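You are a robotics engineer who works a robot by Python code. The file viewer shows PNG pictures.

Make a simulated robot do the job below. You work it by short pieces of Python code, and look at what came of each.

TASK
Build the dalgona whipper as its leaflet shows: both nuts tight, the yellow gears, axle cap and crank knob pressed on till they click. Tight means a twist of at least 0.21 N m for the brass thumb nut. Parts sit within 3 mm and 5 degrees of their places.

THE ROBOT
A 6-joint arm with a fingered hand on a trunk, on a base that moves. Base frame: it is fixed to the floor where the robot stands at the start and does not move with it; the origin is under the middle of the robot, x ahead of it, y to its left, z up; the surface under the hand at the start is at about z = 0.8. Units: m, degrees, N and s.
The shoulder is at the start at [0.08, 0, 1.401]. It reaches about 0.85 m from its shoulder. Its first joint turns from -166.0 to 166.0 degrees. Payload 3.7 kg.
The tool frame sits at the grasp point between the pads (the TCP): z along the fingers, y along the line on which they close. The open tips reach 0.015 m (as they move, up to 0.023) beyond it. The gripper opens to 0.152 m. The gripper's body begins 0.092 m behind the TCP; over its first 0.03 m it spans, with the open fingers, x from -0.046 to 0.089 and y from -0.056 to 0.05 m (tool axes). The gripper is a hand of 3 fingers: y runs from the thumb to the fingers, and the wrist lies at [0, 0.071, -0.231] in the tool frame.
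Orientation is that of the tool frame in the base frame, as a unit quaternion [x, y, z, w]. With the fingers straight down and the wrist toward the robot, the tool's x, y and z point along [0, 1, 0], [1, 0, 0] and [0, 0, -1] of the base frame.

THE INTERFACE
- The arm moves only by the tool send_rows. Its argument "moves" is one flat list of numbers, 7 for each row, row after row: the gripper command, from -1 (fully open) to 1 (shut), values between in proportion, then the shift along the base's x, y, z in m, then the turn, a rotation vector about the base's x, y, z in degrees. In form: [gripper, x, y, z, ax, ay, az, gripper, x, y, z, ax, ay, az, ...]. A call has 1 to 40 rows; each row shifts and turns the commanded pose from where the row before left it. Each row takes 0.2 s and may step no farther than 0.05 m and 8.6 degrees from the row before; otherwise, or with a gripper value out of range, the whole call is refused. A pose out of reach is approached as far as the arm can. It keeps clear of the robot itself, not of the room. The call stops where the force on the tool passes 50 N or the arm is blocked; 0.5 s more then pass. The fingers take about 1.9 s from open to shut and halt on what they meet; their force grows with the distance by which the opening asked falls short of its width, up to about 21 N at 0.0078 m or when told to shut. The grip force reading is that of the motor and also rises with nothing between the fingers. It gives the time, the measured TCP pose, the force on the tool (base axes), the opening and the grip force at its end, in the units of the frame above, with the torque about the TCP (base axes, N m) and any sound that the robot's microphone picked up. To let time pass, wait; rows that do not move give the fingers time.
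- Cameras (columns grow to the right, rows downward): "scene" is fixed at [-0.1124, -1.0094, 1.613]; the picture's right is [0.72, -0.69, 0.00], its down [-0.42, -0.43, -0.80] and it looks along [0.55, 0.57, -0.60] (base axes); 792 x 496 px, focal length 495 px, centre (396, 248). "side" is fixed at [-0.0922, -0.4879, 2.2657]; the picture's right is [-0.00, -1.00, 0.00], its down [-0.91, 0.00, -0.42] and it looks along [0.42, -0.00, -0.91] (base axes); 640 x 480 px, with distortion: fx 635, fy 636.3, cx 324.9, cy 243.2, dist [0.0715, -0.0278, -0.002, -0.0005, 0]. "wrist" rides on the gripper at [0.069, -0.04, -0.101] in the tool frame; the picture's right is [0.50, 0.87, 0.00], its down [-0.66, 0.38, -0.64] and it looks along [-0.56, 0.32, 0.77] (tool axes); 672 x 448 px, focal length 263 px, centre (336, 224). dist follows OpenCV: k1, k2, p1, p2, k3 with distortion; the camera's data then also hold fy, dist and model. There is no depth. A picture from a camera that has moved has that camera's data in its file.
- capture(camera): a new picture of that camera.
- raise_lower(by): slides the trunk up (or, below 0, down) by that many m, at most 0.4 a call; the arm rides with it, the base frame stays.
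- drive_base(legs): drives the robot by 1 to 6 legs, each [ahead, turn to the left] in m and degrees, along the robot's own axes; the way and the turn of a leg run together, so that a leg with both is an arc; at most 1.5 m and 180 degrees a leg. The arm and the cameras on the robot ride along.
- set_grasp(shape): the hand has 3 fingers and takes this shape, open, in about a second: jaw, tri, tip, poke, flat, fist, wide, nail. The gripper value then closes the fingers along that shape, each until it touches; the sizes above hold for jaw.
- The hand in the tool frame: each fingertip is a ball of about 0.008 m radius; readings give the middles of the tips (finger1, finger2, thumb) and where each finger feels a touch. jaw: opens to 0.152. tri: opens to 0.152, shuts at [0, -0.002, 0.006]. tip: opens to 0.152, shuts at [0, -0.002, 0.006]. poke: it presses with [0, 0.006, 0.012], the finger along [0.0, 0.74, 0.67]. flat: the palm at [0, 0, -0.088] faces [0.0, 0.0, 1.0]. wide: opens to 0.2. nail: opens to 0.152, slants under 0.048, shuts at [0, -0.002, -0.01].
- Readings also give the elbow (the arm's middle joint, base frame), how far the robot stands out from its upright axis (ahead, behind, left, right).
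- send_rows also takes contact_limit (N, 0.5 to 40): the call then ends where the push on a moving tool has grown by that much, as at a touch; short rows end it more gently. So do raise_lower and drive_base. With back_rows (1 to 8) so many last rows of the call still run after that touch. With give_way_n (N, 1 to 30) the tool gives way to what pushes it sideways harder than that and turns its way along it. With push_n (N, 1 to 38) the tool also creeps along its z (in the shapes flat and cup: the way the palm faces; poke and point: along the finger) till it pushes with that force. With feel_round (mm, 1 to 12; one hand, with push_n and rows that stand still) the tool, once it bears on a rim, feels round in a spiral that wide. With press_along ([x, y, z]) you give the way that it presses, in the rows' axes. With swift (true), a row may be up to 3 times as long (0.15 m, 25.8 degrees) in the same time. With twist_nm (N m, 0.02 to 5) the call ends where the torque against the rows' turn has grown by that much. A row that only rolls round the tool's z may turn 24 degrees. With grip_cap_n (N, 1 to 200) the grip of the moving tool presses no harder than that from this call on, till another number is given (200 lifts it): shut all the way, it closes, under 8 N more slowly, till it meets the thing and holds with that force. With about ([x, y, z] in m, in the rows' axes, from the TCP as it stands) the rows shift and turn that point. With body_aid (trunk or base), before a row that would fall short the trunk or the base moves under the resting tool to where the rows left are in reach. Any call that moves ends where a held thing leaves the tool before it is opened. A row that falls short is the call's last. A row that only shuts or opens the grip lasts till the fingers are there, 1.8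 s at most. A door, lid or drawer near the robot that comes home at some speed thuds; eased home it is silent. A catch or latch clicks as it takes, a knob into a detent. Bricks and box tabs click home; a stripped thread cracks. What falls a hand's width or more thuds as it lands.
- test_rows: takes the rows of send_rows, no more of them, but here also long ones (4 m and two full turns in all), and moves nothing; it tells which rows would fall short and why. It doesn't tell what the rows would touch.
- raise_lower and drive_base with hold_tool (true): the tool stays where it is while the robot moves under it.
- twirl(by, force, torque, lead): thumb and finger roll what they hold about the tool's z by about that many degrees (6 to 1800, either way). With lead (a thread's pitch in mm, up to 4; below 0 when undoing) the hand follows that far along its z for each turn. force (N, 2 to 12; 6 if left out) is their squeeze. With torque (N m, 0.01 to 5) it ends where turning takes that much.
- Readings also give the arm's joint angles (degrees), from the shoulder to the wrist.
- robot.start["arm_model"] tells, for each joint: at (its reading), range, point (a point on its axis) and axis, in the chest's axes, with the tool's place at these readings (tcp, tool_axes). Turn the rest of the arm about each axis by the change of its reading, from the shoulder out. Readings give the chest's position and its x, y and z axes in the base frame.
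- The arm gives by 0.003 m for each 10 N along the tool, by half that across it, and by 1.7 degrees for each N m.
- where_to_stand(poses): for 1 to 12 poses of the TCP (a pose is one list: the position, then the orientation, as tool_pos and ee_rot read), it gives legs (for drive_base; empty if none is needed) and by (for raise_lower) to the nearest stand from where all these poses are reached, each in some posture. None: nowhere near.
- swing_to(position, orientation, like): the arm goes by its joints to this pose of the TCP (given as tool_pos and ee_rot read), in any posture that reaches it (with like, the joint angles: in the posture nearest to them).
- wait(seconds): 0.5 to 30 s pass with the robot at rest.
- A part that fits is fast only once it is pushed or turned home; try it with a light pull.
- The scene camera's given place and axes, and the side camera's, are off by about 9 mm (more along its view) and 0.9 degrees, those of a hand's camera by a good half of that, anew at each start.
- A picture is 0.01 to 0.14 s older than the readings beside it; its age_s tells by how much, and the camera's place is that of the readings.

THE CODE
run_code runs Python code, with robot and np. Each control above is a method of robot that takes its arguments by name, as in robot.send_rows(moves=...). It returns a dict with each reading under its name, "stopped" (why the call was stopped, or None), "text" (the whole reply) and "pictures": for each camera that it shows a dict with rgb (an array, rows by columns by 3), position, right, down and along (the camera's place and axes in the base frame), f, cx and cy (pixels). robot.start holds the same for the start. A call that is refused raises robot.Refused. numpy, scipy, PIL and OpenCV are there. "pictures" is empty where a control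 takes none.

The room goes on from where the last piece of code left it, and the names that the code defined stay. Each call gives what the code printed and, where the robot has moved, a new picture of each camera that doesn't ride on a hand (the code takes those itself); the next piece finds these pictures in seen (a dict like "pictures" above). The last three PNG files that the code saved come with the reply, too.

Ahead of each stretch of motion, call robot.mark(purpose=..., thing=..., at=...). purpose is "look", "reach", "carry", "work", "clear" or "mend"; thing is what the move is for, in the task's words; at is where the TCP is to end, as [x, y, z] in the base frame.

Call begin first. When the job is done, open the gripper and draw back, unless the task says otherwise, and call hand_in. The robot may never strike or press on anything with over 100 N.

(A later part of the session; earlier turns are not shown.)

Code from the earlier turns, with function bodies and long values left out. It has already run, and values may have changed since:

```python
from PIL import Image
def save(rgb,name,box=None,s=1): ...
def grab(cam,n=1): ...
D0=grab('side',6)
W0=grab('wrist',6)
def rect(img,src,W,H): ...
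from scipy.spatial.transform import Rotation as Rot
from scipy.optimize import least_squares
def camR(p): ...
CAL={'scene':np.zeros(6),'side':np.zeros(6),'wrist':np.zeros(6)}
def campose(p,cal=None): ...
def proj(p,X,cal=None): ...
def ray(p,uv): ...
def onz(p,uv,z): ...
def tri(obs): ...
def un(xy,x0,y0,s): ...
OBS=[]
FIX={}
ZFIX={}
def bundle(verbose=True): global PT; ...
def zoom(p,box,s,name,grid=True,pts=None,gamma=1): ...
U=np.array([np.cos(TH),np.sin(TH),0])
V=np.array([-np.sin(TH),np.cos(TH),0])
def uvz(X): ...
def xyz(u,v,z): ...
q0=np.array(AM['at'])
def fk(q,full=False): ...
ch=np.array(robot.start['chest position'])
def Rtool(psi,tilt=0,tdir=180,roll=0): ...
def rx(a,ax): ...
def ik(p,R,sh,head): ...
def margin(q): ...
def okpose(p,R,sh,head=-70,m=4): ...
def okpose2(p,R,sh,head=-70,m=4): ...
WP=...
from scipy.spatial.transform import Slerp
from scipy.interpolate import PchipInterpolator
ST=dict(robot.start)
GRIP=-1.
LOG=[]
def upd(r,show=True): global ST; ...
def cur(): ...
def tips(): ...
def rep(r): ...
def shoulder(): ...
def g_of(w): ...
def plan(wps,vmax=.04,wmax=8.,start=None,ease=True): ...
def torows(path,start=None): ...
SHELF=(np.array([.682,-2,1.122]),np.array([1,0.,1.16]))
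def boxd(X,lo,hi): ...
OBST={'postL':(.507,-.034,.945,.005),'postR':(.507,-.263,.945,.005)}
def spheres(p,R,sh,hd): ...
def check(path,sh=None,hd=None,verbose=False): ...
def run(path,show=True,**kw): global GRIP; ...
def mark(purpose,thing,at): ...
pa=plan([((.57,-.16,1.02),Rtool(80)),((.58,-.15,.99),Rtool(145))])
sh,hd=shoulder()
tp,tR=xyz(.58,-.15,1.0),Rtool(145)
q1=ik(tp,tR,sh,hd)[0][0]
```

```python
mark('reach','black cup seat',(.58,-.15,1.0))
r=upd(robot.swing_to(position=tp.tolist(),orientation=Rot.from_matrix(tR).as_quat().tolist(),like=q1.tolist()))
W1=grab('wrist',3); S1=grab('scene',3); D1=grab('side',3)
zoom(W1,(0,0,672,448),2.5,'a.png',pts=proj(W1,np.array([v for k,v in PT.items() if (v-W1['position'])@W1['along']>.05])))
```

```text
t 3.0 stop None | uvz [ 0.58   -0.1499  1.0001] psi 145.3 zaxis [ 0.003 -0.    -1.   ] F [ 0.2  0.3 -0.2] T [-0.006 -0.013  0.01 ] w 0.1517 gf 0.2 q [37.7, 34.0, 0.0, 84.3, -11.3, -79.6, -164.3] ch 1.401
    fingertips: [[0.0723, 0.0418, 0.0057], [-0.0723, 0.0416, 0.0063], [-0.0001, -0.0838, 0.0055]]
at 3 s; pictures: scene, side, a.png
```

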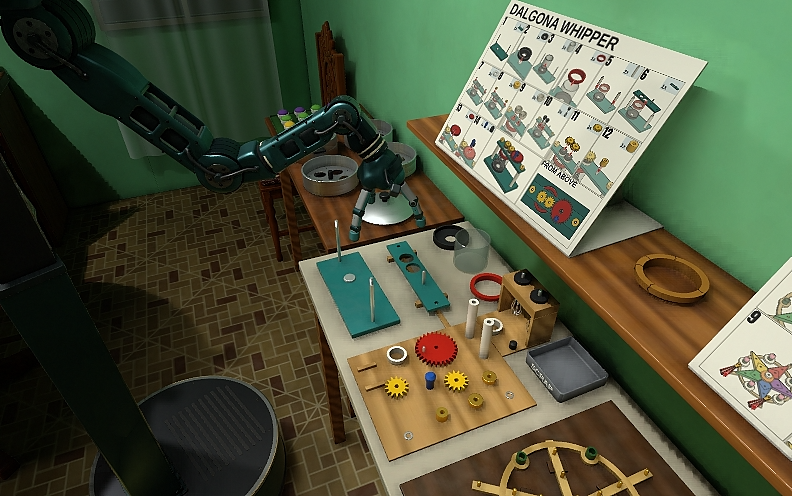

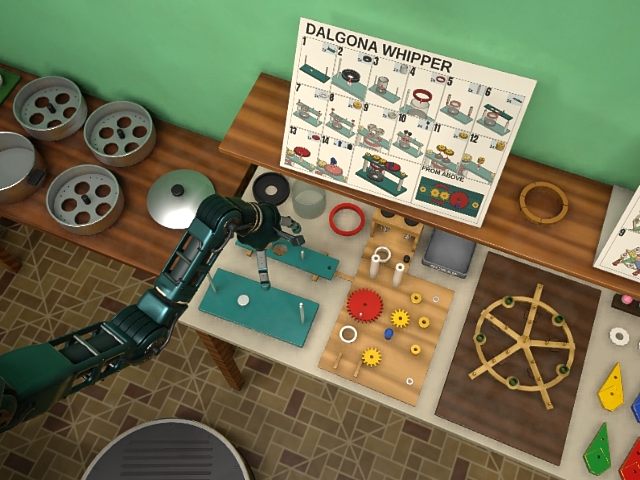

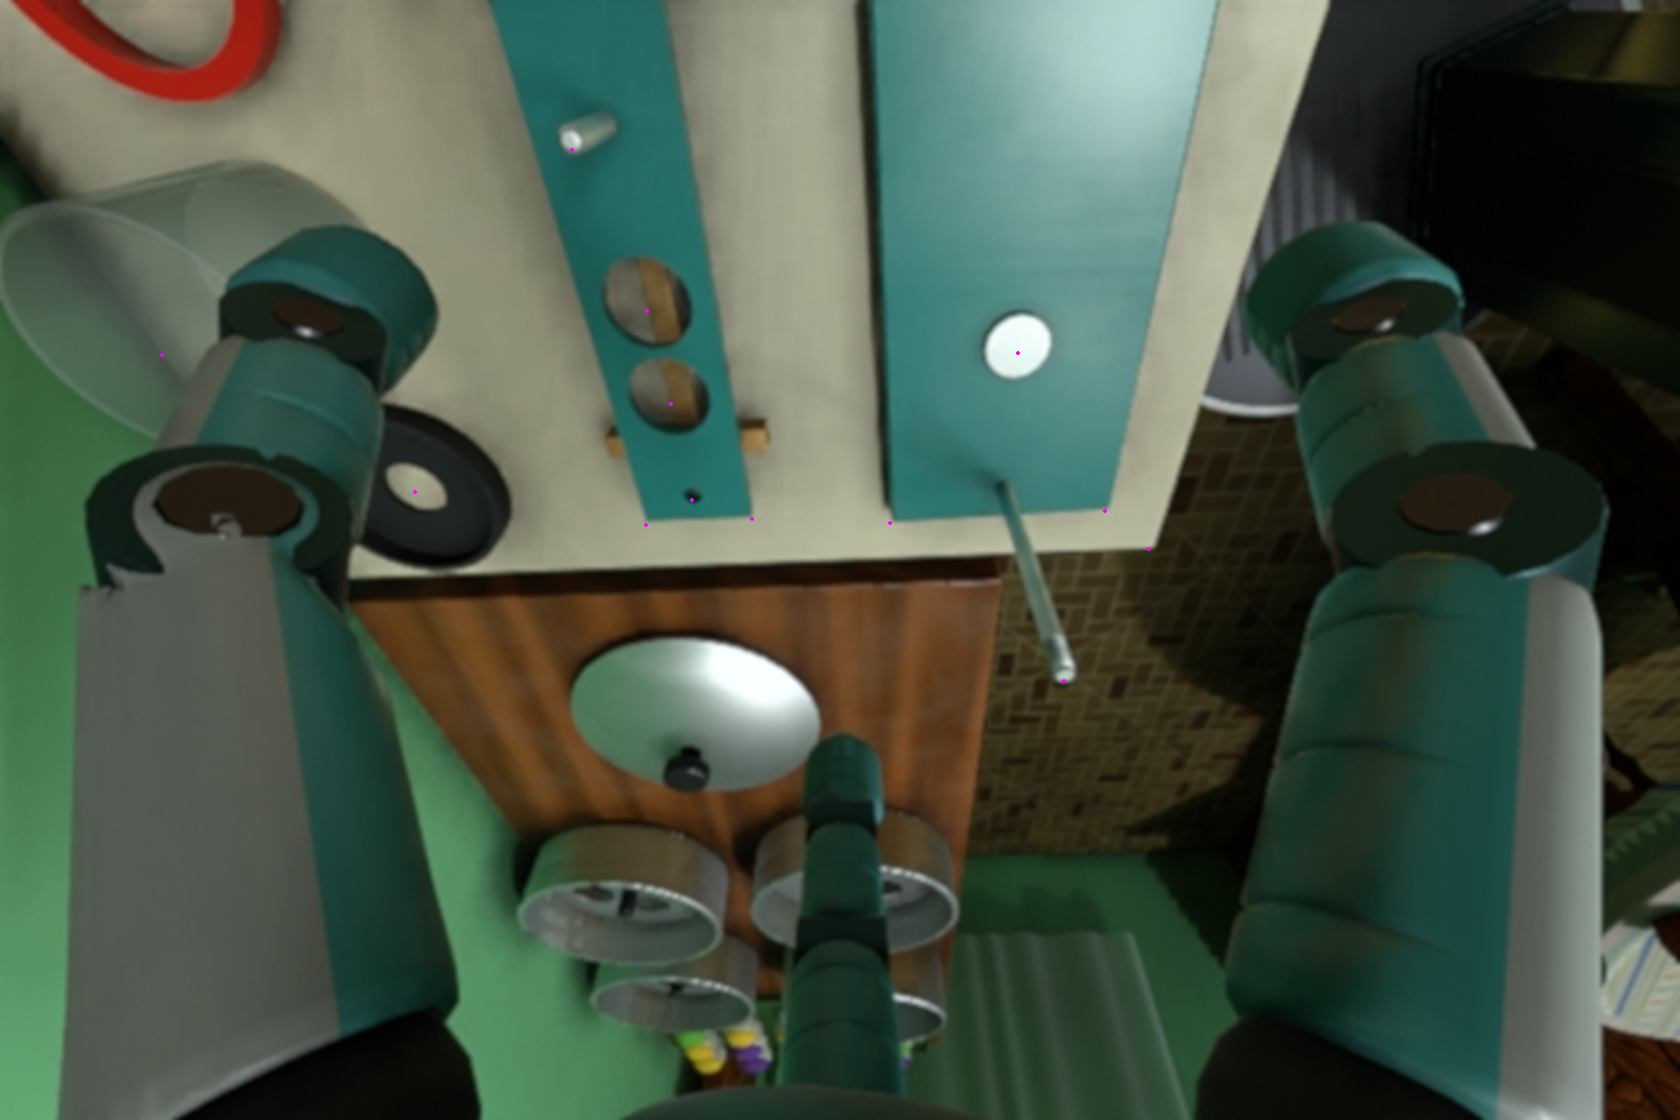

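```python
zoom(W1,(130,30,490,290),5,'a.png')
zoom(D1,(235,160,380,290),9,'b.png',gamma=.7)
zoom(S1,(420,215,520,310),12,'c.png',gamma=.6)
```

```text
at 3 s; pictures: a.png, b.png, c.png
```

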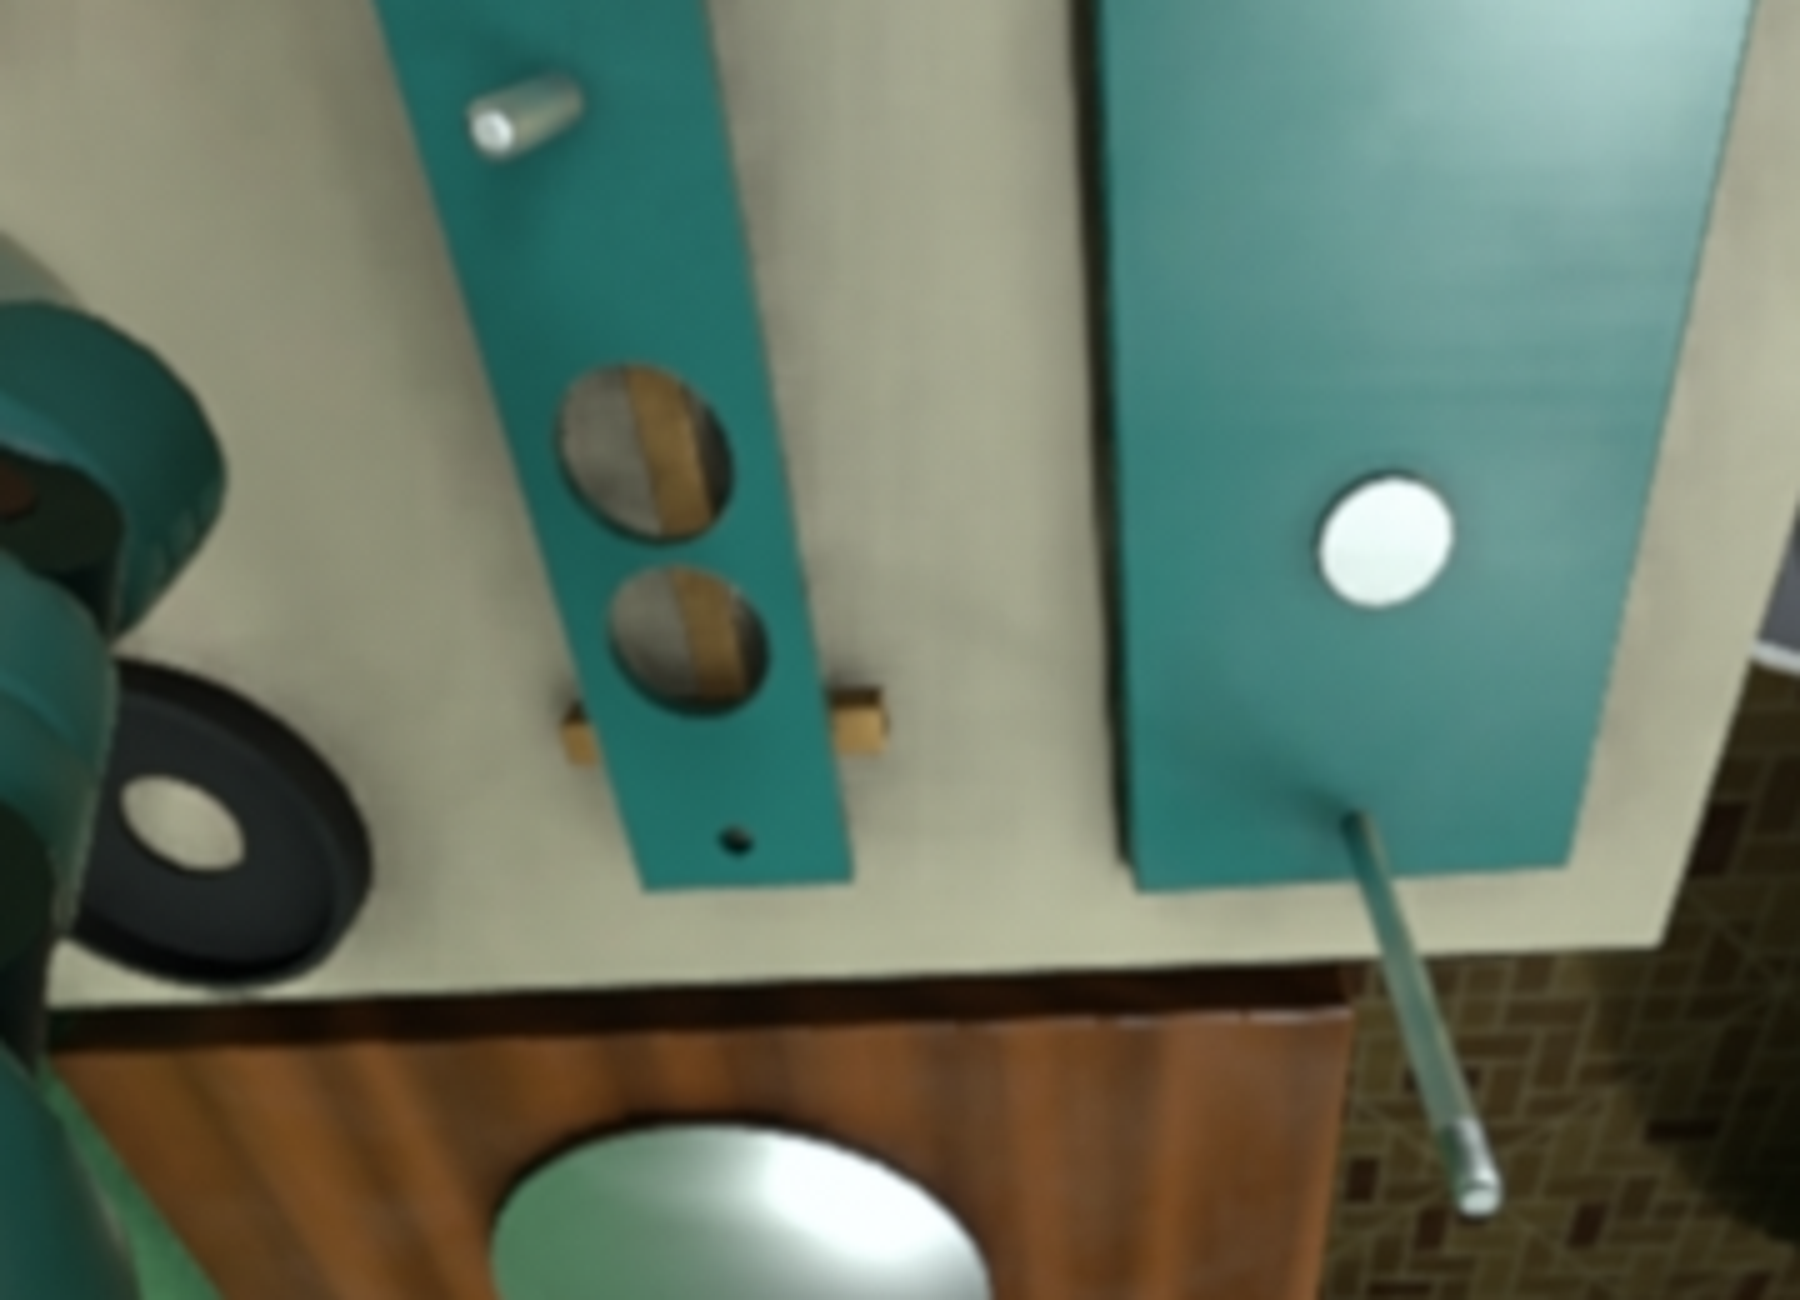

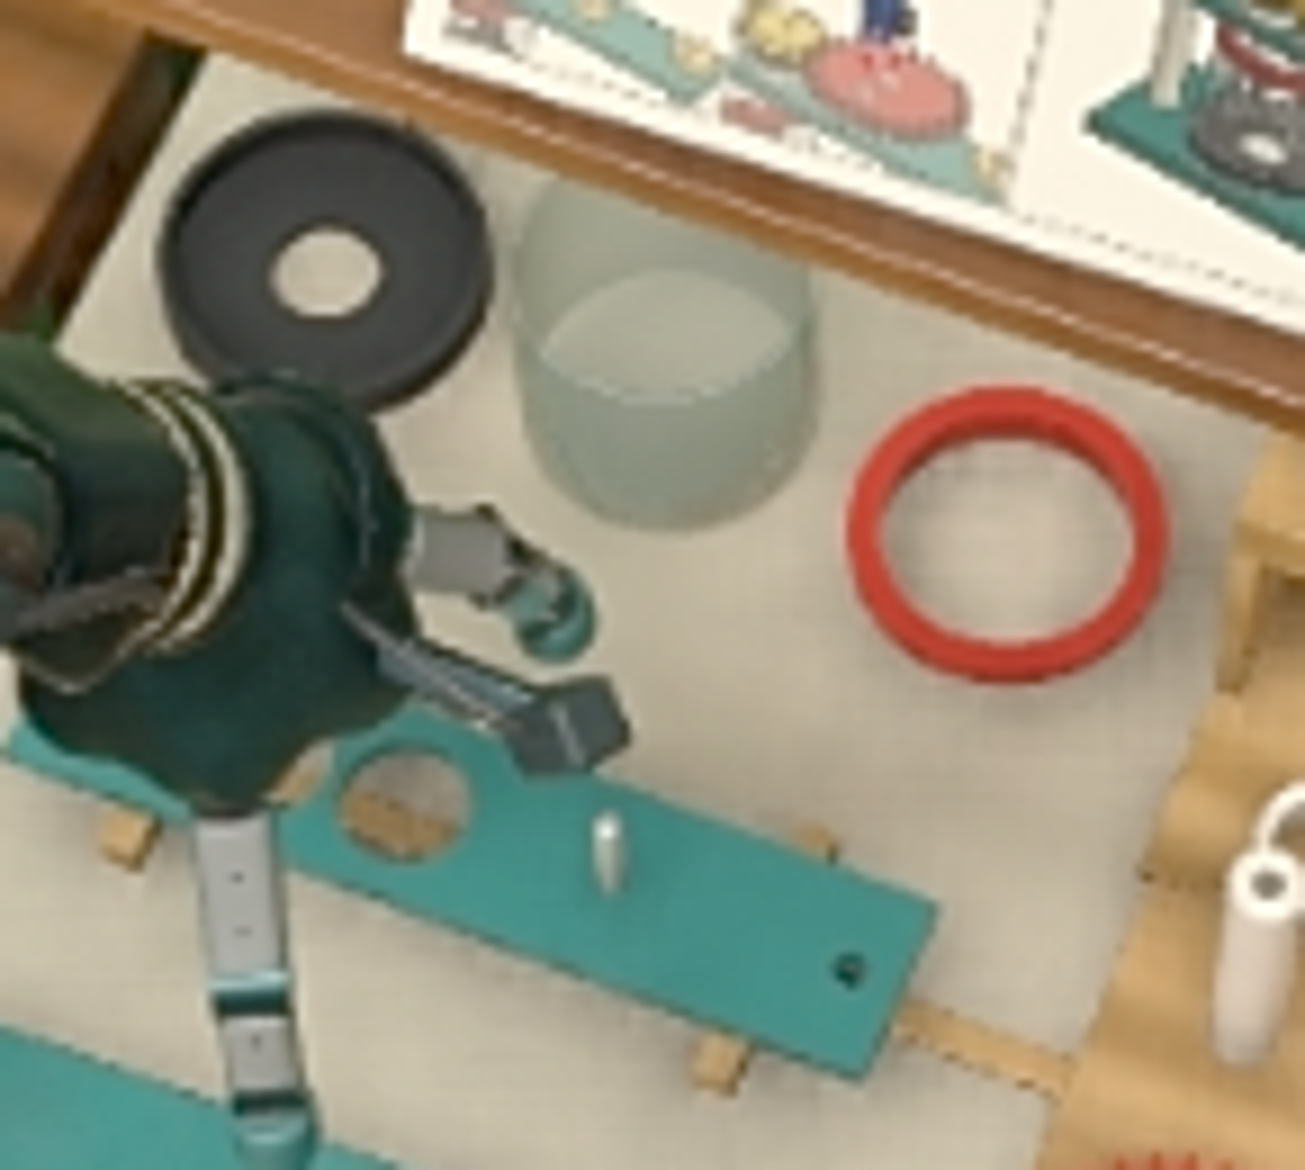

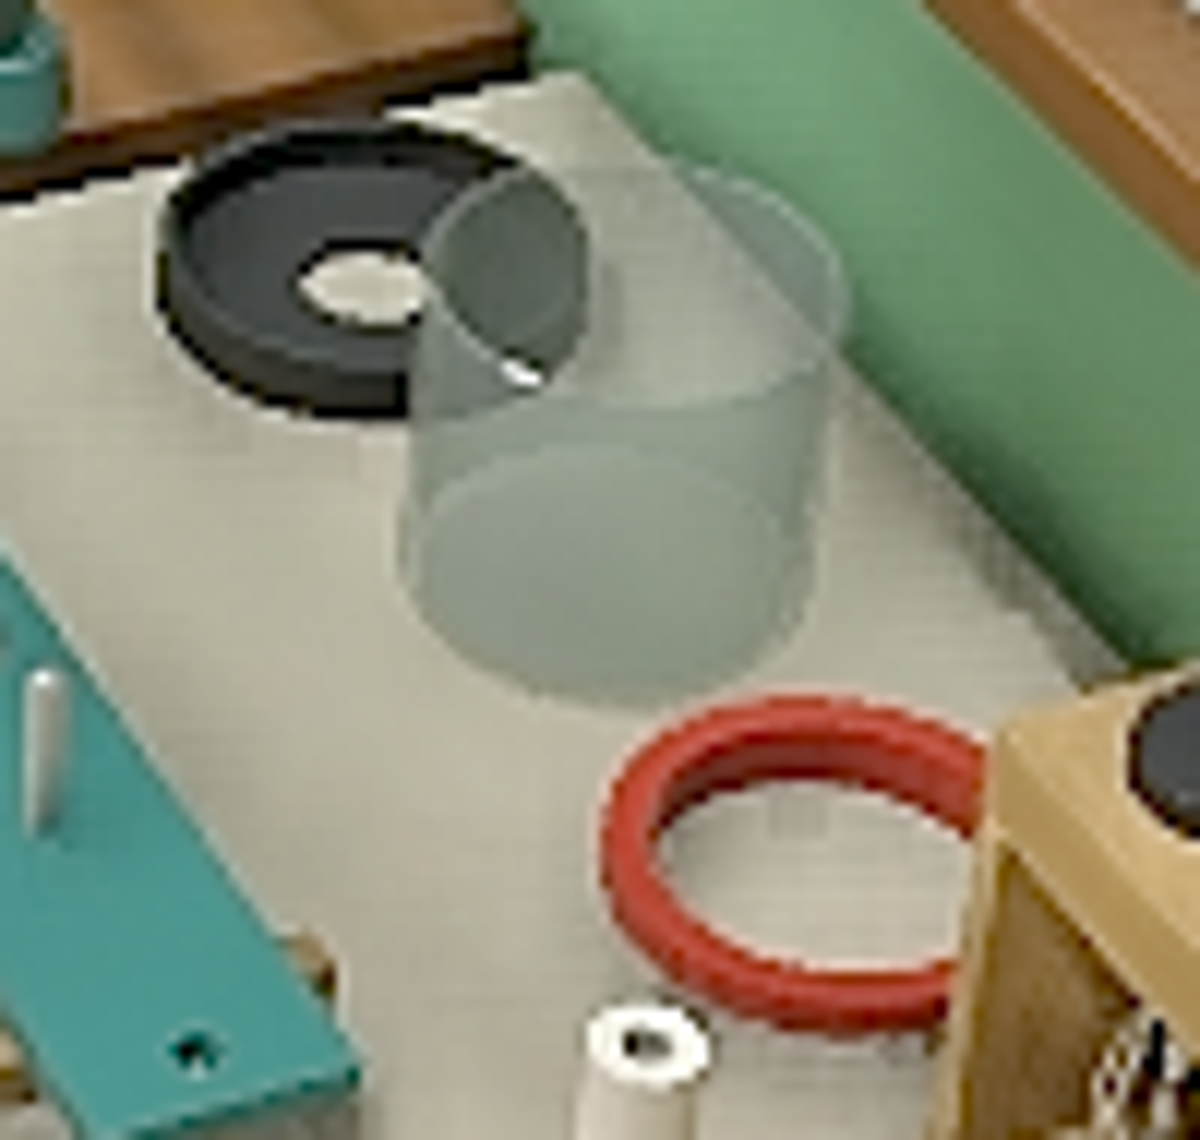

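```python
def addobs(p,d,x0,y0,s,w=1.):
    for k,v in d.items(): OBS.append((k,p,un(v,x0,y0,s),w))
addobs(W1,{'axle':(491,130),'br_H2':(645,456),'br_H1':(689,643),'br_hL':(736,840),'br_fl':(644,892),'br_nl':(854,881),'b_fl':(1138,892),'b_nl':(1568,864),'boss':(1386,542),'postL':(1479,1198),'tablecorner':(1660,945),'coaster':(183,824)},130,30,5)
addobs(D1,{'coaster':(327,271)},235,160,9)
OBS[:]=[o for o in OBS if o[0]!='cuptop' or o[1] is not D0]
bundle(False)
for k,v in PT.items(): print(k,uvz(v),[round(float(np.linalg.norm(proj(o[1],v)-o[2])),1) for o in OBS if o[0]==k])
```

```text
{'scene': array([ 0.0016,  0.0032, -0.0007, -0.0082,  0.0011,  0.008 ]), 'side': array([ 0.0006, -0.0012,  0.0005,  0.007 , -0.0084, -0.0009]), 'wrist': array([ 0.0005,  0.0013,  0.0004,  0.0012, -0.0077, -0.0013])} sd wrist [0.0008 0.0023 0.0025 0.0029 0.0033 0.0034]
axle [ 0.6598 -0.2043  0.8616] [0.1, 0.3, 0.1, 0.1]
b_fl [ 0.5643 -0.0183  0.8187] [0.5, 0.1, 0.3]
b_fr [ 0.5639 -0.284   0.817 ] [0.4, 1.0, 0.4]
b_nl [ 0.4517 -0.0165  0.8167] [0.0, 0.2, 0.1]
b_nr [ 0.4508 -0.2843  0.8154] [0.4, 0.6, 0.2]
boss [ 0.5077 -0.1102  0.8223] [0.4, 0.1, 0.2]
br_H1 [ 0.6637 -0.0995  0.8229] [0.3, 0.2, 0.2]
br_H2 [ 0.6622 -0.1418  0.8236] [0.4, 0.5, 0.3, 0.1]
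br_fl [ 0.6929 -0.0325  0.8246] [0.3, 0.2, 0.1]
br_fr [ 0.6853 -0.2906  0.8243] [0.1, 0.7, 0.3]
br_hL [ 0.6654 -0.0461  0.824 ] [0.2, 0.3, 0.2, 0.2]
br_hR [ 0.6579 -0.2756  0.8247] [0.1, 0.2, 0.1]
br_nl [ 0.6376 -0.0308  0.8231] [0.3, 0.2, 0.2, 0.2]
br_nr [ 0.6304 -0.2892  0.8222] [0.4, 0.0, 0.2]
bush1 [ 0.5151 -0.3753  0.8239] [0.2, 0.1, 0.1]
bush2 [ 0.7391 -0.3867  0.8238] [0.3, 0.2]
cap [ 0.7502 -0.4452  0.8209] [0.1, 0.6, 0.5]
coaster [ 0.8196 -0.051   0.8052] [0.2, 0.2, 0.2, 0.2]
crankpin [ 0.5705 -0.3877  0.8309] [0.3, 0.2, 0.3]
cuptop [ 0.8172 -0.1587  0.8792] [0.0, 0.0]
knob [ 0.546  -0.4636  0.8422] [0.3, 0.3, 0.6]
leaf0 [ 0.8527 -0.1492  1.4143] [0.1, 0.1]
leaf1 [ 0.8551 -0.568   1.417 ] [0.1, 0.2]
leaf2 [ 0.7077 -0.5702  1.156 ] [0.0, 0.0]
leaf3 [ 0.7021 -0.1534  1.1568] [0.1, 0.1]
nut1 [ 0.6578 -0.4978  0.8224] [0.2, 0.2, 0.3]
nut2 [ 0.606  -0.5335  0.8227] [0.1, 0.1, 0.1]
postL [ 0.508  -0.0357  0.942 ] [0.3, 0.0, 0.1]
postR [ 0.5075 -0.2647  0.9424] [0.2, 0.1, 0.1]
red [ 0.5996 -0.3884  0.819 ] [0.2, 0.1, 0.1]
ring [ 0.8052 -0.2687  0.8151] [0.0, 0.0]
spacer [ 0.5354 -0.5335  0.8253] [0.0, 0.1, 0.0]
t1 [ 0.4222 -0.3338  0.806 ] [0.3, 0.4, 0.1]
t2 [ 0.4151 -0.5715  0.808 ] [0.3, 0.4]
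t3 [ 0.7125 -0.5811  0.8083] [0.2, 0.0, 0.2]
tablecorner [0.4141 0.0253 0.8019] [0.5, 0.2, 0.2]
tube1 [ 0.685  -0.3811  0.9087] [0.2, 0.2, 0.1]
tube2 [ 0.6827 -0.4411  0.9089] [0.2, 0.0, 0.2]
w1 [ 0.6759 -0.5441  0.8105] [0.1, 0.2, 0.1]
w2 [ 0.4637 -0.5433  0.81  ] [0.1, 0.1]
whisk2 [ 0.8069 -0.4292  0.9348] [0.4, 0.3]
yA [ 0.5968 -0.4783  0.8192] [0.3, 0.0, 0.3]
yB [ 0.4846 -0.4441  0.8186] [0.0, 0.0]
at 3 s; pictures: none, as the robot has not moved
```

```python
mark('reach','black cup seat',(.58,-.15,1.0))
r=upd(robot.drive_base(legs=[[0,-71],[0.268,0]],hold_tool=True))
print(r['robot x, y, heading'],r['chest position'],r['chest axes'],uvz(shoulder()[0]))
W2=grab('wrist',3)
zoom(W2,(130,30,490,290),5,'a.png',pts=proj(W2,np.array([v for k,v in PT.items() if (v-W2['position'])@W2['along']>.05])))
```

```text
t 18.7 stop None | uvz [ 0.5809 -0.1493  0.9997] psi 145.1 zaxis [ 0.002 -0.003 -1.   ] F [0.7 0.6 0.4] T [-0.004  0.009  0.03 ] w 0.1517 gf 0.0 q [-78.0, 14.8, 0.0, 117.6, -37.1, -107.4, -136.5] ch 1.399
    fingertips: [[0.0723, 0.0418, 0.0057], [-0.0723, 0.0416, 0.0063], [-0.0001, -0.0838, 0.0055]]
[0.0889, -0.2523, -70.9] [0.0895, -0.2513, 1.3992] [[0.3342, -0.9425, 0.0004], [0.9425, 0.3342, -0.0001], [0.0, 0.0004, 1.0]] [ 0.2232 -0.2652  1.3992]
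at 19 s; pictures: scene, side, a.png
```

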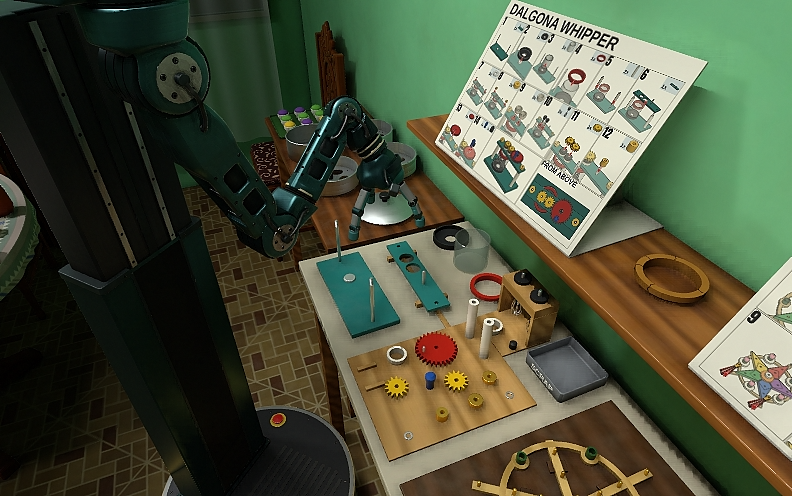

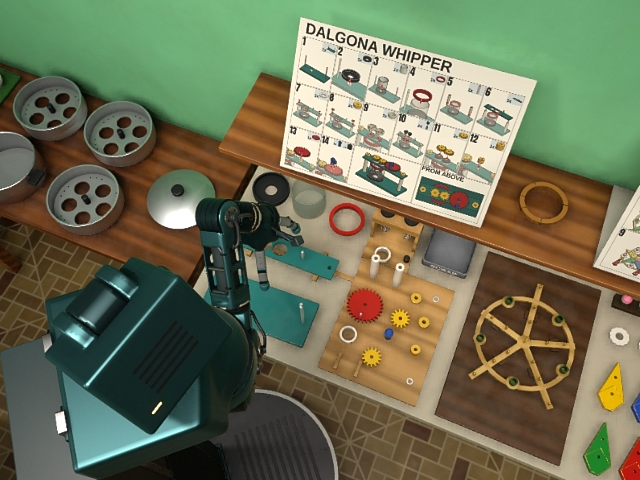

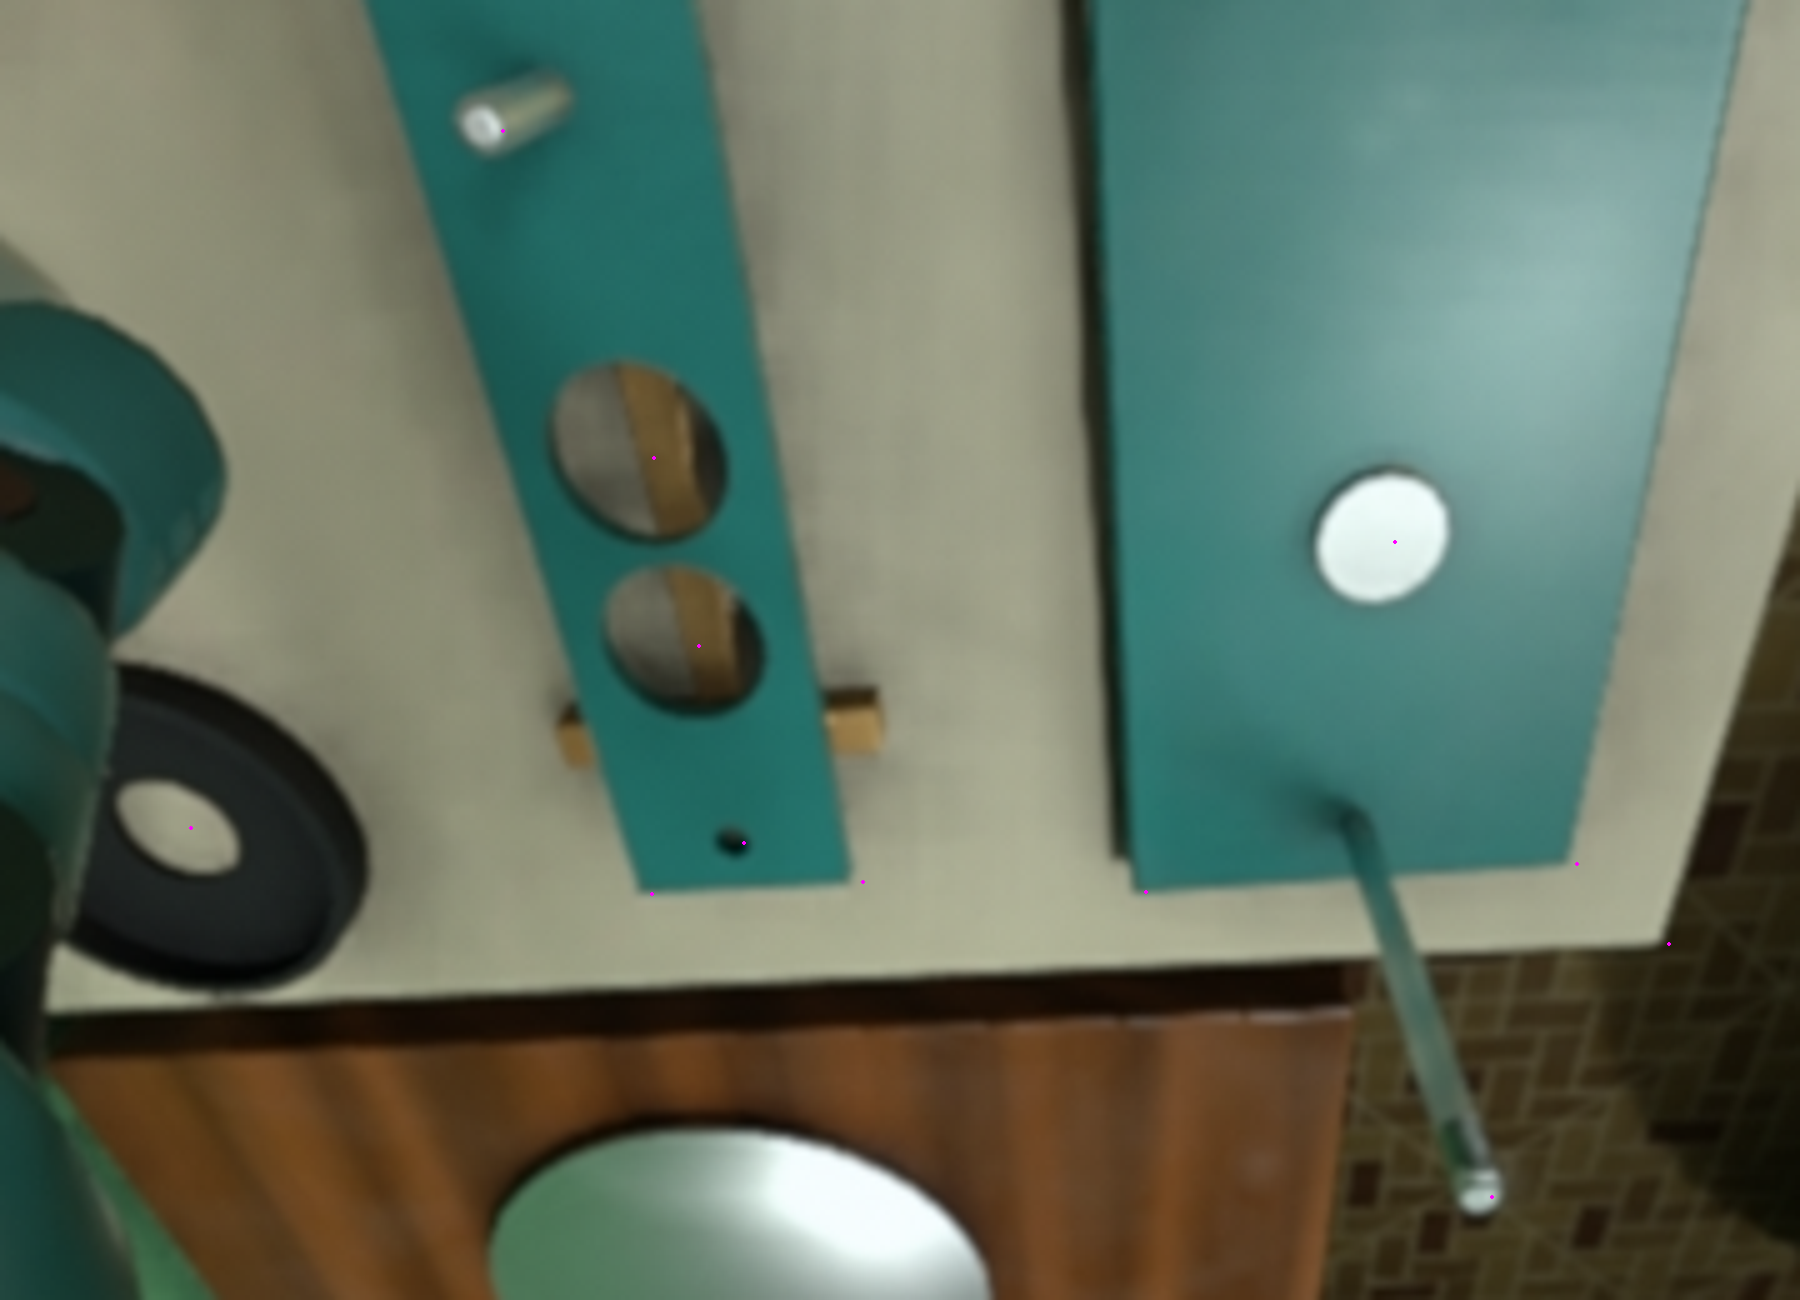

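```python
addobs(W2,{'axle':(481,126),'br_H2':(637,454),'br_H1':(683,643),'br_hL':(732,842),'br_fl':(640,893),'br_nl':(851,881),'b_fl':(1135,892),'b_nl':(1568,862),'boss':(1382,539),'postL':(1479,1198),'tablecorner':(1660,943),'coaster':(178,828)},130,30,5)
W0['old']=W1['old']=True
def campose(p,cal=None):
    c=(cal or CAL)[p['name']]
    R=camR(p); t=np.array(p['position'])
    if p['name']=='wrist':
        e=(cal or {}).get(id(p),p.get('err'))
        if e is not None:
            tc=t+R@CAM2TCP; Q=Rot.from_rotvec(e[3:]).as_matrix(); t=tc+Q@(t-tc)+e[:3]; R=Q@R
    t=t+R@c[:3]
    return R@Rot.from_rotvec(c[3:6]).as_matrix(), t
p,R=cur(); CAM2TCP=camR(W2).T@(p-W2['position']); print(CAM2TCP, R.T@(W2['position']-p), R.T@camR(W2))
def bundle(verbose=False,sp=.0005,sr=.002):
    global PT
    names=sorted({o[0] for o in OBS}); names=[n for n in names if sum(o[0]==n for o in OBS)>=2 or n in FIX]
    X0=np.array([PT[n] if n in PT else FIX[n][0] if n in FIX else tri([(o[1],o[2]) for o in OBS if o[0]==n]) for n in names]); ix={n:i for i,n in enumerate(names)}
    groups={}
    for o in OBS:
        if o[0] in ix: groups.setdefault(id(o[1]),[]).append(o)
    groups=[(g[0][1],np.array([ix[o[0]] for o in g]),np.array([o[2] for o in g]),np.array([o[3] for o in g])) for g in groups.values()]
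    wv=[g[0] for g in groups if g[0]['name']=='wrist']; nw=len(wv); k=24+6*nw
    sig=np.r_[[.005,.005,.008,.01,.01,.01]*2,[.003,.003,.004,.006,.006,.006],[.003,.003,.001,.001,.001,.005],([sp]*3+[sr]*3)*nw]
    def errs(x): return [x[24+6*i:30+6*i]+(x[18:24] if p.get('old') else 0) for i,p in enumerate(wv)]
    def f(x):
        cal={'scene':x[:6],'side':x[6:12],'wrist':x[12:18]}; X=x[k:].reshape(-1,3)
        for p,e in zip(wv,errs(x)): cal[id(p)]=e
        r=[x[:k]/sig]
        for p,ii,uv,w in groups: r.append(((proj(p,X[ii],cal)-uv)*w[:,None]/.3).ravel())
        for n,(v,s) in FIX.items():
            if n in ix: r.append((X[ix[n]]-v)/s)
        for n,(v,s) in ZFIX.items():
            if n in ix: r.append([(X[ix[n]][2]-v)/s])
        for fn in EXTRA: r.append(fn(cal,{n:X[i] for n,i in ix.items()}))
        return np.concatenate(r)
    s=least_squares(f,np.r_[CAL['scene'],CAL['side'],CAL['wrist'],np.zeros(6+6*nw),X0.ravel()],loss='soft_l1',f_scale=2,x_scale=.01,max_nfev=15)
    CAL.update({'scene':s.x[:6],'side':s.x[6:12],'wrist':s.x[12:18]}); PT={**PT,**{n:s.x[k:].reshape(-1,3)[i] for n,i in ix.items()}}
    for p,e in zip(wv,errs(s.x)): p['err']=e
    sd=np.sqrt(np.diag(np.linalg.inv(s.jac.T@s.jac)))
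    print('wrist',CAL['wrist']*1000,'sd',sd[12:18]*1000,'old',s.x[18:24]*1000)
    for i in range(nw): print('  view',i,(s.x[24+6*i:30+6*i]*1000).round(1))
    if verbose:
        for n in names: print(n,uvz(PT[n]),(sd[k+3*ix[n]:k+3+3*ix[n]]*1000).round(1),[round(float(np.linalg.norm(proj(o[1],PT[n])-o[2])),1) for o in OBS if o[0]==n])
EXTRA=[]
bundle(True)
```

```text
[ 0.0001 -0.0032  0.1275] [ 0.0688 -0.0398 -0.0998] [[ 0.5001 -0.6634 -0.5566]
 [ 0.866   0.3835  0.321 ]
 [ 0.0004 -0.6425  0.7663]]
wrist [ 0.6601  1.4187  0.8968  2.0962 -8.7349  0.2281] sd [0.7094 2.116  2.4086 2.5596 3.0626 3.4723] old [ 1.9692 -1.6941  0.6331 -0.3263 -0.1459 -0.0304]
  view 0 [-0.  -0.  -0.  -0.3 -0.2  0.7]
  view 1 [ 0.1 -0.   0.2 -1.  -0.3 -0.7]
  view 2 [-0.1  0.1 -0.1  0.1  0.  -0.6]
axle [ 0.6624 -0.2053  0.8619] [0.9 0.9 3.9] [0.0, 0.4, 0.1, 0.1, 0.1]
b_fl [ 0.5673 -0.0191  0.819 ] [1.1 1.4 4.1] [0.6, 0.2, 0.2, 0.1]
b_fr [ 0.5664 -0.285   0.8171] [1. 1. 4.] [0.4, 1.0, 0.5]
b_nl [ 0.4546 -0.0173  0.8169] [1.1 1.4 4. ] [0.0, 0.2, 0.0, 0.1]
b_nr [ 0.4534 -0.2851  0.8157] [1.1 1.1 3.9] [0.4, 0.5, 0.2]
boss [ 0.5105 -0.1109  0.8226] [0.9 1.  4. ] [0.4, 0.1, 0.1, 0.1]
br_H1 [ 0.6666 -0.1006  0.8229] [1.1 0.9 4.1] [0.4, 0.3, 0.1, 0.2]
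br_H2 [ 0.665  -0.1429  0.8236] [1.  0.9 4.1] [0.5, 0.4, 0.3, 0.1, 0.2]
br_fl [ 0.6959 -0.0336  0.8246] [1.4 1.1 4.1] [0.2, 0.2, 0.1, 0.1]
br_fr [ 0.6878 -0.2917  0.8243] [1.1 1.2 4. ] [0.1, 0.7, 0.3]
br_hL [ 0.6682 -0.0472  0.8242] [1.2 1.1 4.1] [0.2, 0.3, 0.2, 0.2, 0.1]
br_hR [ 0.6605 -0.2767  0.8249] [1.  1.1 4. ] [0.1, 0.2, 0.1]
br_nl [ 0.6406 -0.0318  0.8232] [1.1 1.1 4.1] [0.3, 0.1, 0.2, 0.2, 0.0]
br_nr [ 0.633  -0.2903  0.8223] [1.  1.1 4. ] [0.4, 0.1, 0.2]
bush1 [ 0.5175 -0.3762  0.824 ] [1.2 1.3 3.9] [0.2, 0.1, 0.1]
bush2 [ 0.7415 -0.3879  0.8239] [1.5 1.8 4.2] [0.2, 0.2]
cap [ 0.7526 -0.4464  0.8209] [1.6 1.8 4.1] [0.1, 0.6, 0.5]
coaster [ 0.8226 -0.0523  0.8053] [2.  1.3 4.3] [0.2, 0.1, 0.0, 0.2, 0.1]
crankpin [ 0.5729 -0.3887  0.831 ] [1.2 1.4 3.9] [0.4, 0.2, 0.3]
cuptop [ 0.8199 -0.16    0.8793] [1.7 1.3 4. ] [0.0, 0.0]
knob [ 0.5483 -0.4645  0.8422] [1.5 1.6 3.9] [0.3, 0.4, 0.5]
leaf0 [ 0.8556 -0.1507  1.4145] [2.8 2.2 3.4] [0.0, 0.0]
leaf1 [ 0.8574 -0.5697  1.4171] [3.1 2.9 3.4] [0.1, 0.2]
leaf2 [ 0.7099 -0.5716  1.1561] [2.5 2.4 3.7] [0.0, 0.1]
leaf3 [ 0.7049 -0.1546  1.157 ] [2.2 1.7 3.7] [0.1, 0.1]
nut1 [ 0.6601 -0.4989  0.8224] [1.6 1.9 4. ] [0.1, 0.2, 0.3]
nut2 [ 0.6083 -0.5345  0.8228] [1.7 2.  4. ] [0.1, 0.1, 0.1]
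postL [ 0.5109 -0.0366  0.9425] [1.  1.3 3.5] [0.2, 0.0, 0.2, 0.1]
postR [ 0.51   -0.2656  0.9425] [0.9 0.9 3.5] [0.2, 0.1, 0.1]
red [ 0.602  -0.3895  0.8191] [1.2 1.4 4. ] [0.2, 0.1, 0.1]
ring [ 0.8079 -0.2699  0.8152] [1.7 1.6 4.3] [0.1, 0.0]
spacer [ 0.5376 -0.5344  0.8254] [1.7 1.9 4. ] [0.0, 0.1, 0.1]
t1 [ 0.4247 -0.3346  0.8062] [1.3 1.2 3.9] [0.3, 0.4, 0.1]
t2 [ 0.4172 -0.5723  0.8081] [2.2 2.1 4.2] [0.3, 0.4]
t3 [ 0.7147 -0.5823  0.8083] [2.  2.3 4.2] [0.2, 0.1, 0.2]
tablecorner [0.4172 0.0248 0.8019] [1.3 1.6 4. ] [0.4, 0.2, 0.2, 0.0]
tube1 [ 0.6875 -0.3823  0.9088] [1.2 1.5 3.7] [0.2, 0.2, 0.1]
tube2 [ 0.6851 -0.4422  0.909 ] [1.4 1.7 3.7] [0.2, 0.0, 0.2]
w1 [ 0.6782 -0.5452  0.8105] [1.8 2.1 4.1] [0.1, 0.2, 0.1]
w2 [ 0.4659 -0.5441  0.81  ] [2.  2.  4.2] [0.1, 0.1]
whisk2 [ 0.8093 -0.4305  0.9349] [1.7 2.  3.8] [0.4, 0.3]
yA [ 0.5991 -0.4793  0.8193] [1.5 1.7 4. ] [0.3, 0.1, 0.3]
yB [ 0.4869 -0.4449  0.8187] [1.7 1.6 4.2] [0.0, 0.0]
at 19 s; pictures: none, as the robot has not moved
```

```python
from scipy.ndimage import map_coordinates, gaussian_filter
def circ(c,r,n=48,R=None):
    a=np.linspace(0,2*np.pi,n,endpoint=False)
    e1,e2=(U,V) if R is None else (R[:,0],R[:,1])
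    return xyz(*c)+r*(np.cos(a)[:,None]*e1+np.sin(a)[:,None]*e2)
def edges(p,c,r,n=72,rng=2.5,pol=0,arc=None,thr=4,R=None,ch=None):
    """edge points near the projected circle. pol +1: brighter outside; arc: (mid,half) in deg from +U, or 'near'/'far'"""
    img=p['rgb'].astype(float)
    if ch is not None: img=(img@np.array(ch,float))[...,None]
    uv=proj(p,circ(c,r,n,R)); t=np.roll(uv,-1,0)-np.roll(uv,1,0); nn=np.c_[t[:,1],-t[:,0]]; nn/=np.linalg.norm(nn,axis=1)[:,None]
    nn*=np.sign(((uv-uv.mean(0))*nn).sum(1))[:,None]
    ang=np.arange(n)*360/n; keep=np.ones(n,bool)
    if isinstance(arc,str) or (arc is not None and isinstance(arc[0],str)):
        nm,h=(arc,80) if isinstance(arc,str) else arc
        d=uvz(campose(p)[1])-np.array(c); a0=np.degrees(np.arctan2(d[1],d[0]))+(180 if nm=='far' else 0); arc=(a0,h)
    if arc is not None: keep=np.abs((ang-arc[0]+180)%360-180)<=arc[1]
    s=np.arange(-rng-1,rng+1.01,.1); out=[]
    for i in np.where(keep)[0]:
        q=uv[i]+s[:,None]*nn[i]
        if q.min()<1 or q[:,0].max()>img.shape[1]-2 or q[:,1].max()>img.shape[0]-2: continue
        pr=np.stack([map_coordinates(img[...,k],[q[:,1],q[:,0]],order=1) for k in range(img.shape[2])],1)
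        pr=gaussian_filter(pr,(5,0)); g=np.gradient(pr,axis=0)*10
        m=np.linalg.norm(g,axis=1)/np.sqrt(g.shape[1]) if pol==0 else pol*g.mean(1)
        j=np.argmax(m[10:-10])+10
        if j in(10,len(s)-11) or m[j]<thr: continue
        out.append(q[j])
    return np.array(out).reshape(-1,2)
def cres(p,E,c,r,R=None):
    uv=proj(p,circ(c,r,240,R)); d=np.linalg.norm(E[:,None]-uv[None],axis=2); j=d.argmin(1)
    t=uv[(j+1)%240]-uv[j-1]; t/=np.linalg.norm(t,axis=1)[:,None]
    return (E-uv[j])[:,0]*t[:,1]-(E-uv[j])[:,1]*t[:,0]
def fitc(views,c,r,free='uvr',its=3,rng=3,quiet=False,**kw):
    views=views if isinstance(views,list) else [views]
    x=np.array([*c,r],float); fi=['uvzr'.index(k) for k in free]
    for it in range(its):
        Es=[edges(p,x[:3],x[3],rng=rng if it==0 else max(1.5,rng/2),**kw) for p in views]
        def f(y):
            z=x.copy(); z[fi]=y; return np.concatenate([cres(p,E,z[:3],z[3],kw.get('R')) for p,E in zip(views,Es) if len(E)])
        s=least_squares(f,x[fi],loss='cauchy',f_scale=.3,x_scale=.001); x[fi]=s.x
    if not quiet: print('fit',x.round(5),'n',[len(E) for E in Es],'med res %.2f'%np.median(np.abs(s.fun)))
    return x
def over(p,cs,name,pad=15,size=900,gamma=.7,extra=None):
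    pts=np.vstack([proj(p,circ(c[:3],c[3],40)) for c in cs]+([proj(p,np.atleast_2d(extra))] if extra is not None else []))
    lo=np.maximum(pts.min(0)-pad,0); hi=np.minimum(pts.max(0)+pad,p['rgb'].shape[1::-1])
    return zoom(p,(*lo,*hi),size/max(hi-lo),name,pts=pts,gamma=gamma)
def row(ims,name):
    im=Image.new('RGB',(sum(i.width for i in ims),max(i.height for i in ims))); x=0
    for i in ims: im.paste(i,(x,0)); x+=i.width
    im.save(name)
cs=[(.8226,-.0523,.801,.048),(.8226,-.0523,.817,.048),(.8226,-.0523,.807,.016),(.82,-.16,.801,.044),(.82,-.16,.879,.044),(.808,-.27,.815,.044),(.808,-.27,.815,.035),(.808,-.27,.801,.035)]
row([over(p,cs,None) for p in (S1,D1)],'a.png')
row([over(p,cs,None) for p in (W0,W2)],'b.png')
b=fitc([W1,W2],(.5105,-.111,.8226),.014,pol=-1)
```

```text
fit [ 0.5106 -0.1106  0.8226  0.0137] n [72, 72] med res 0.09
at 19 s; pictures: a.png, b.png
```

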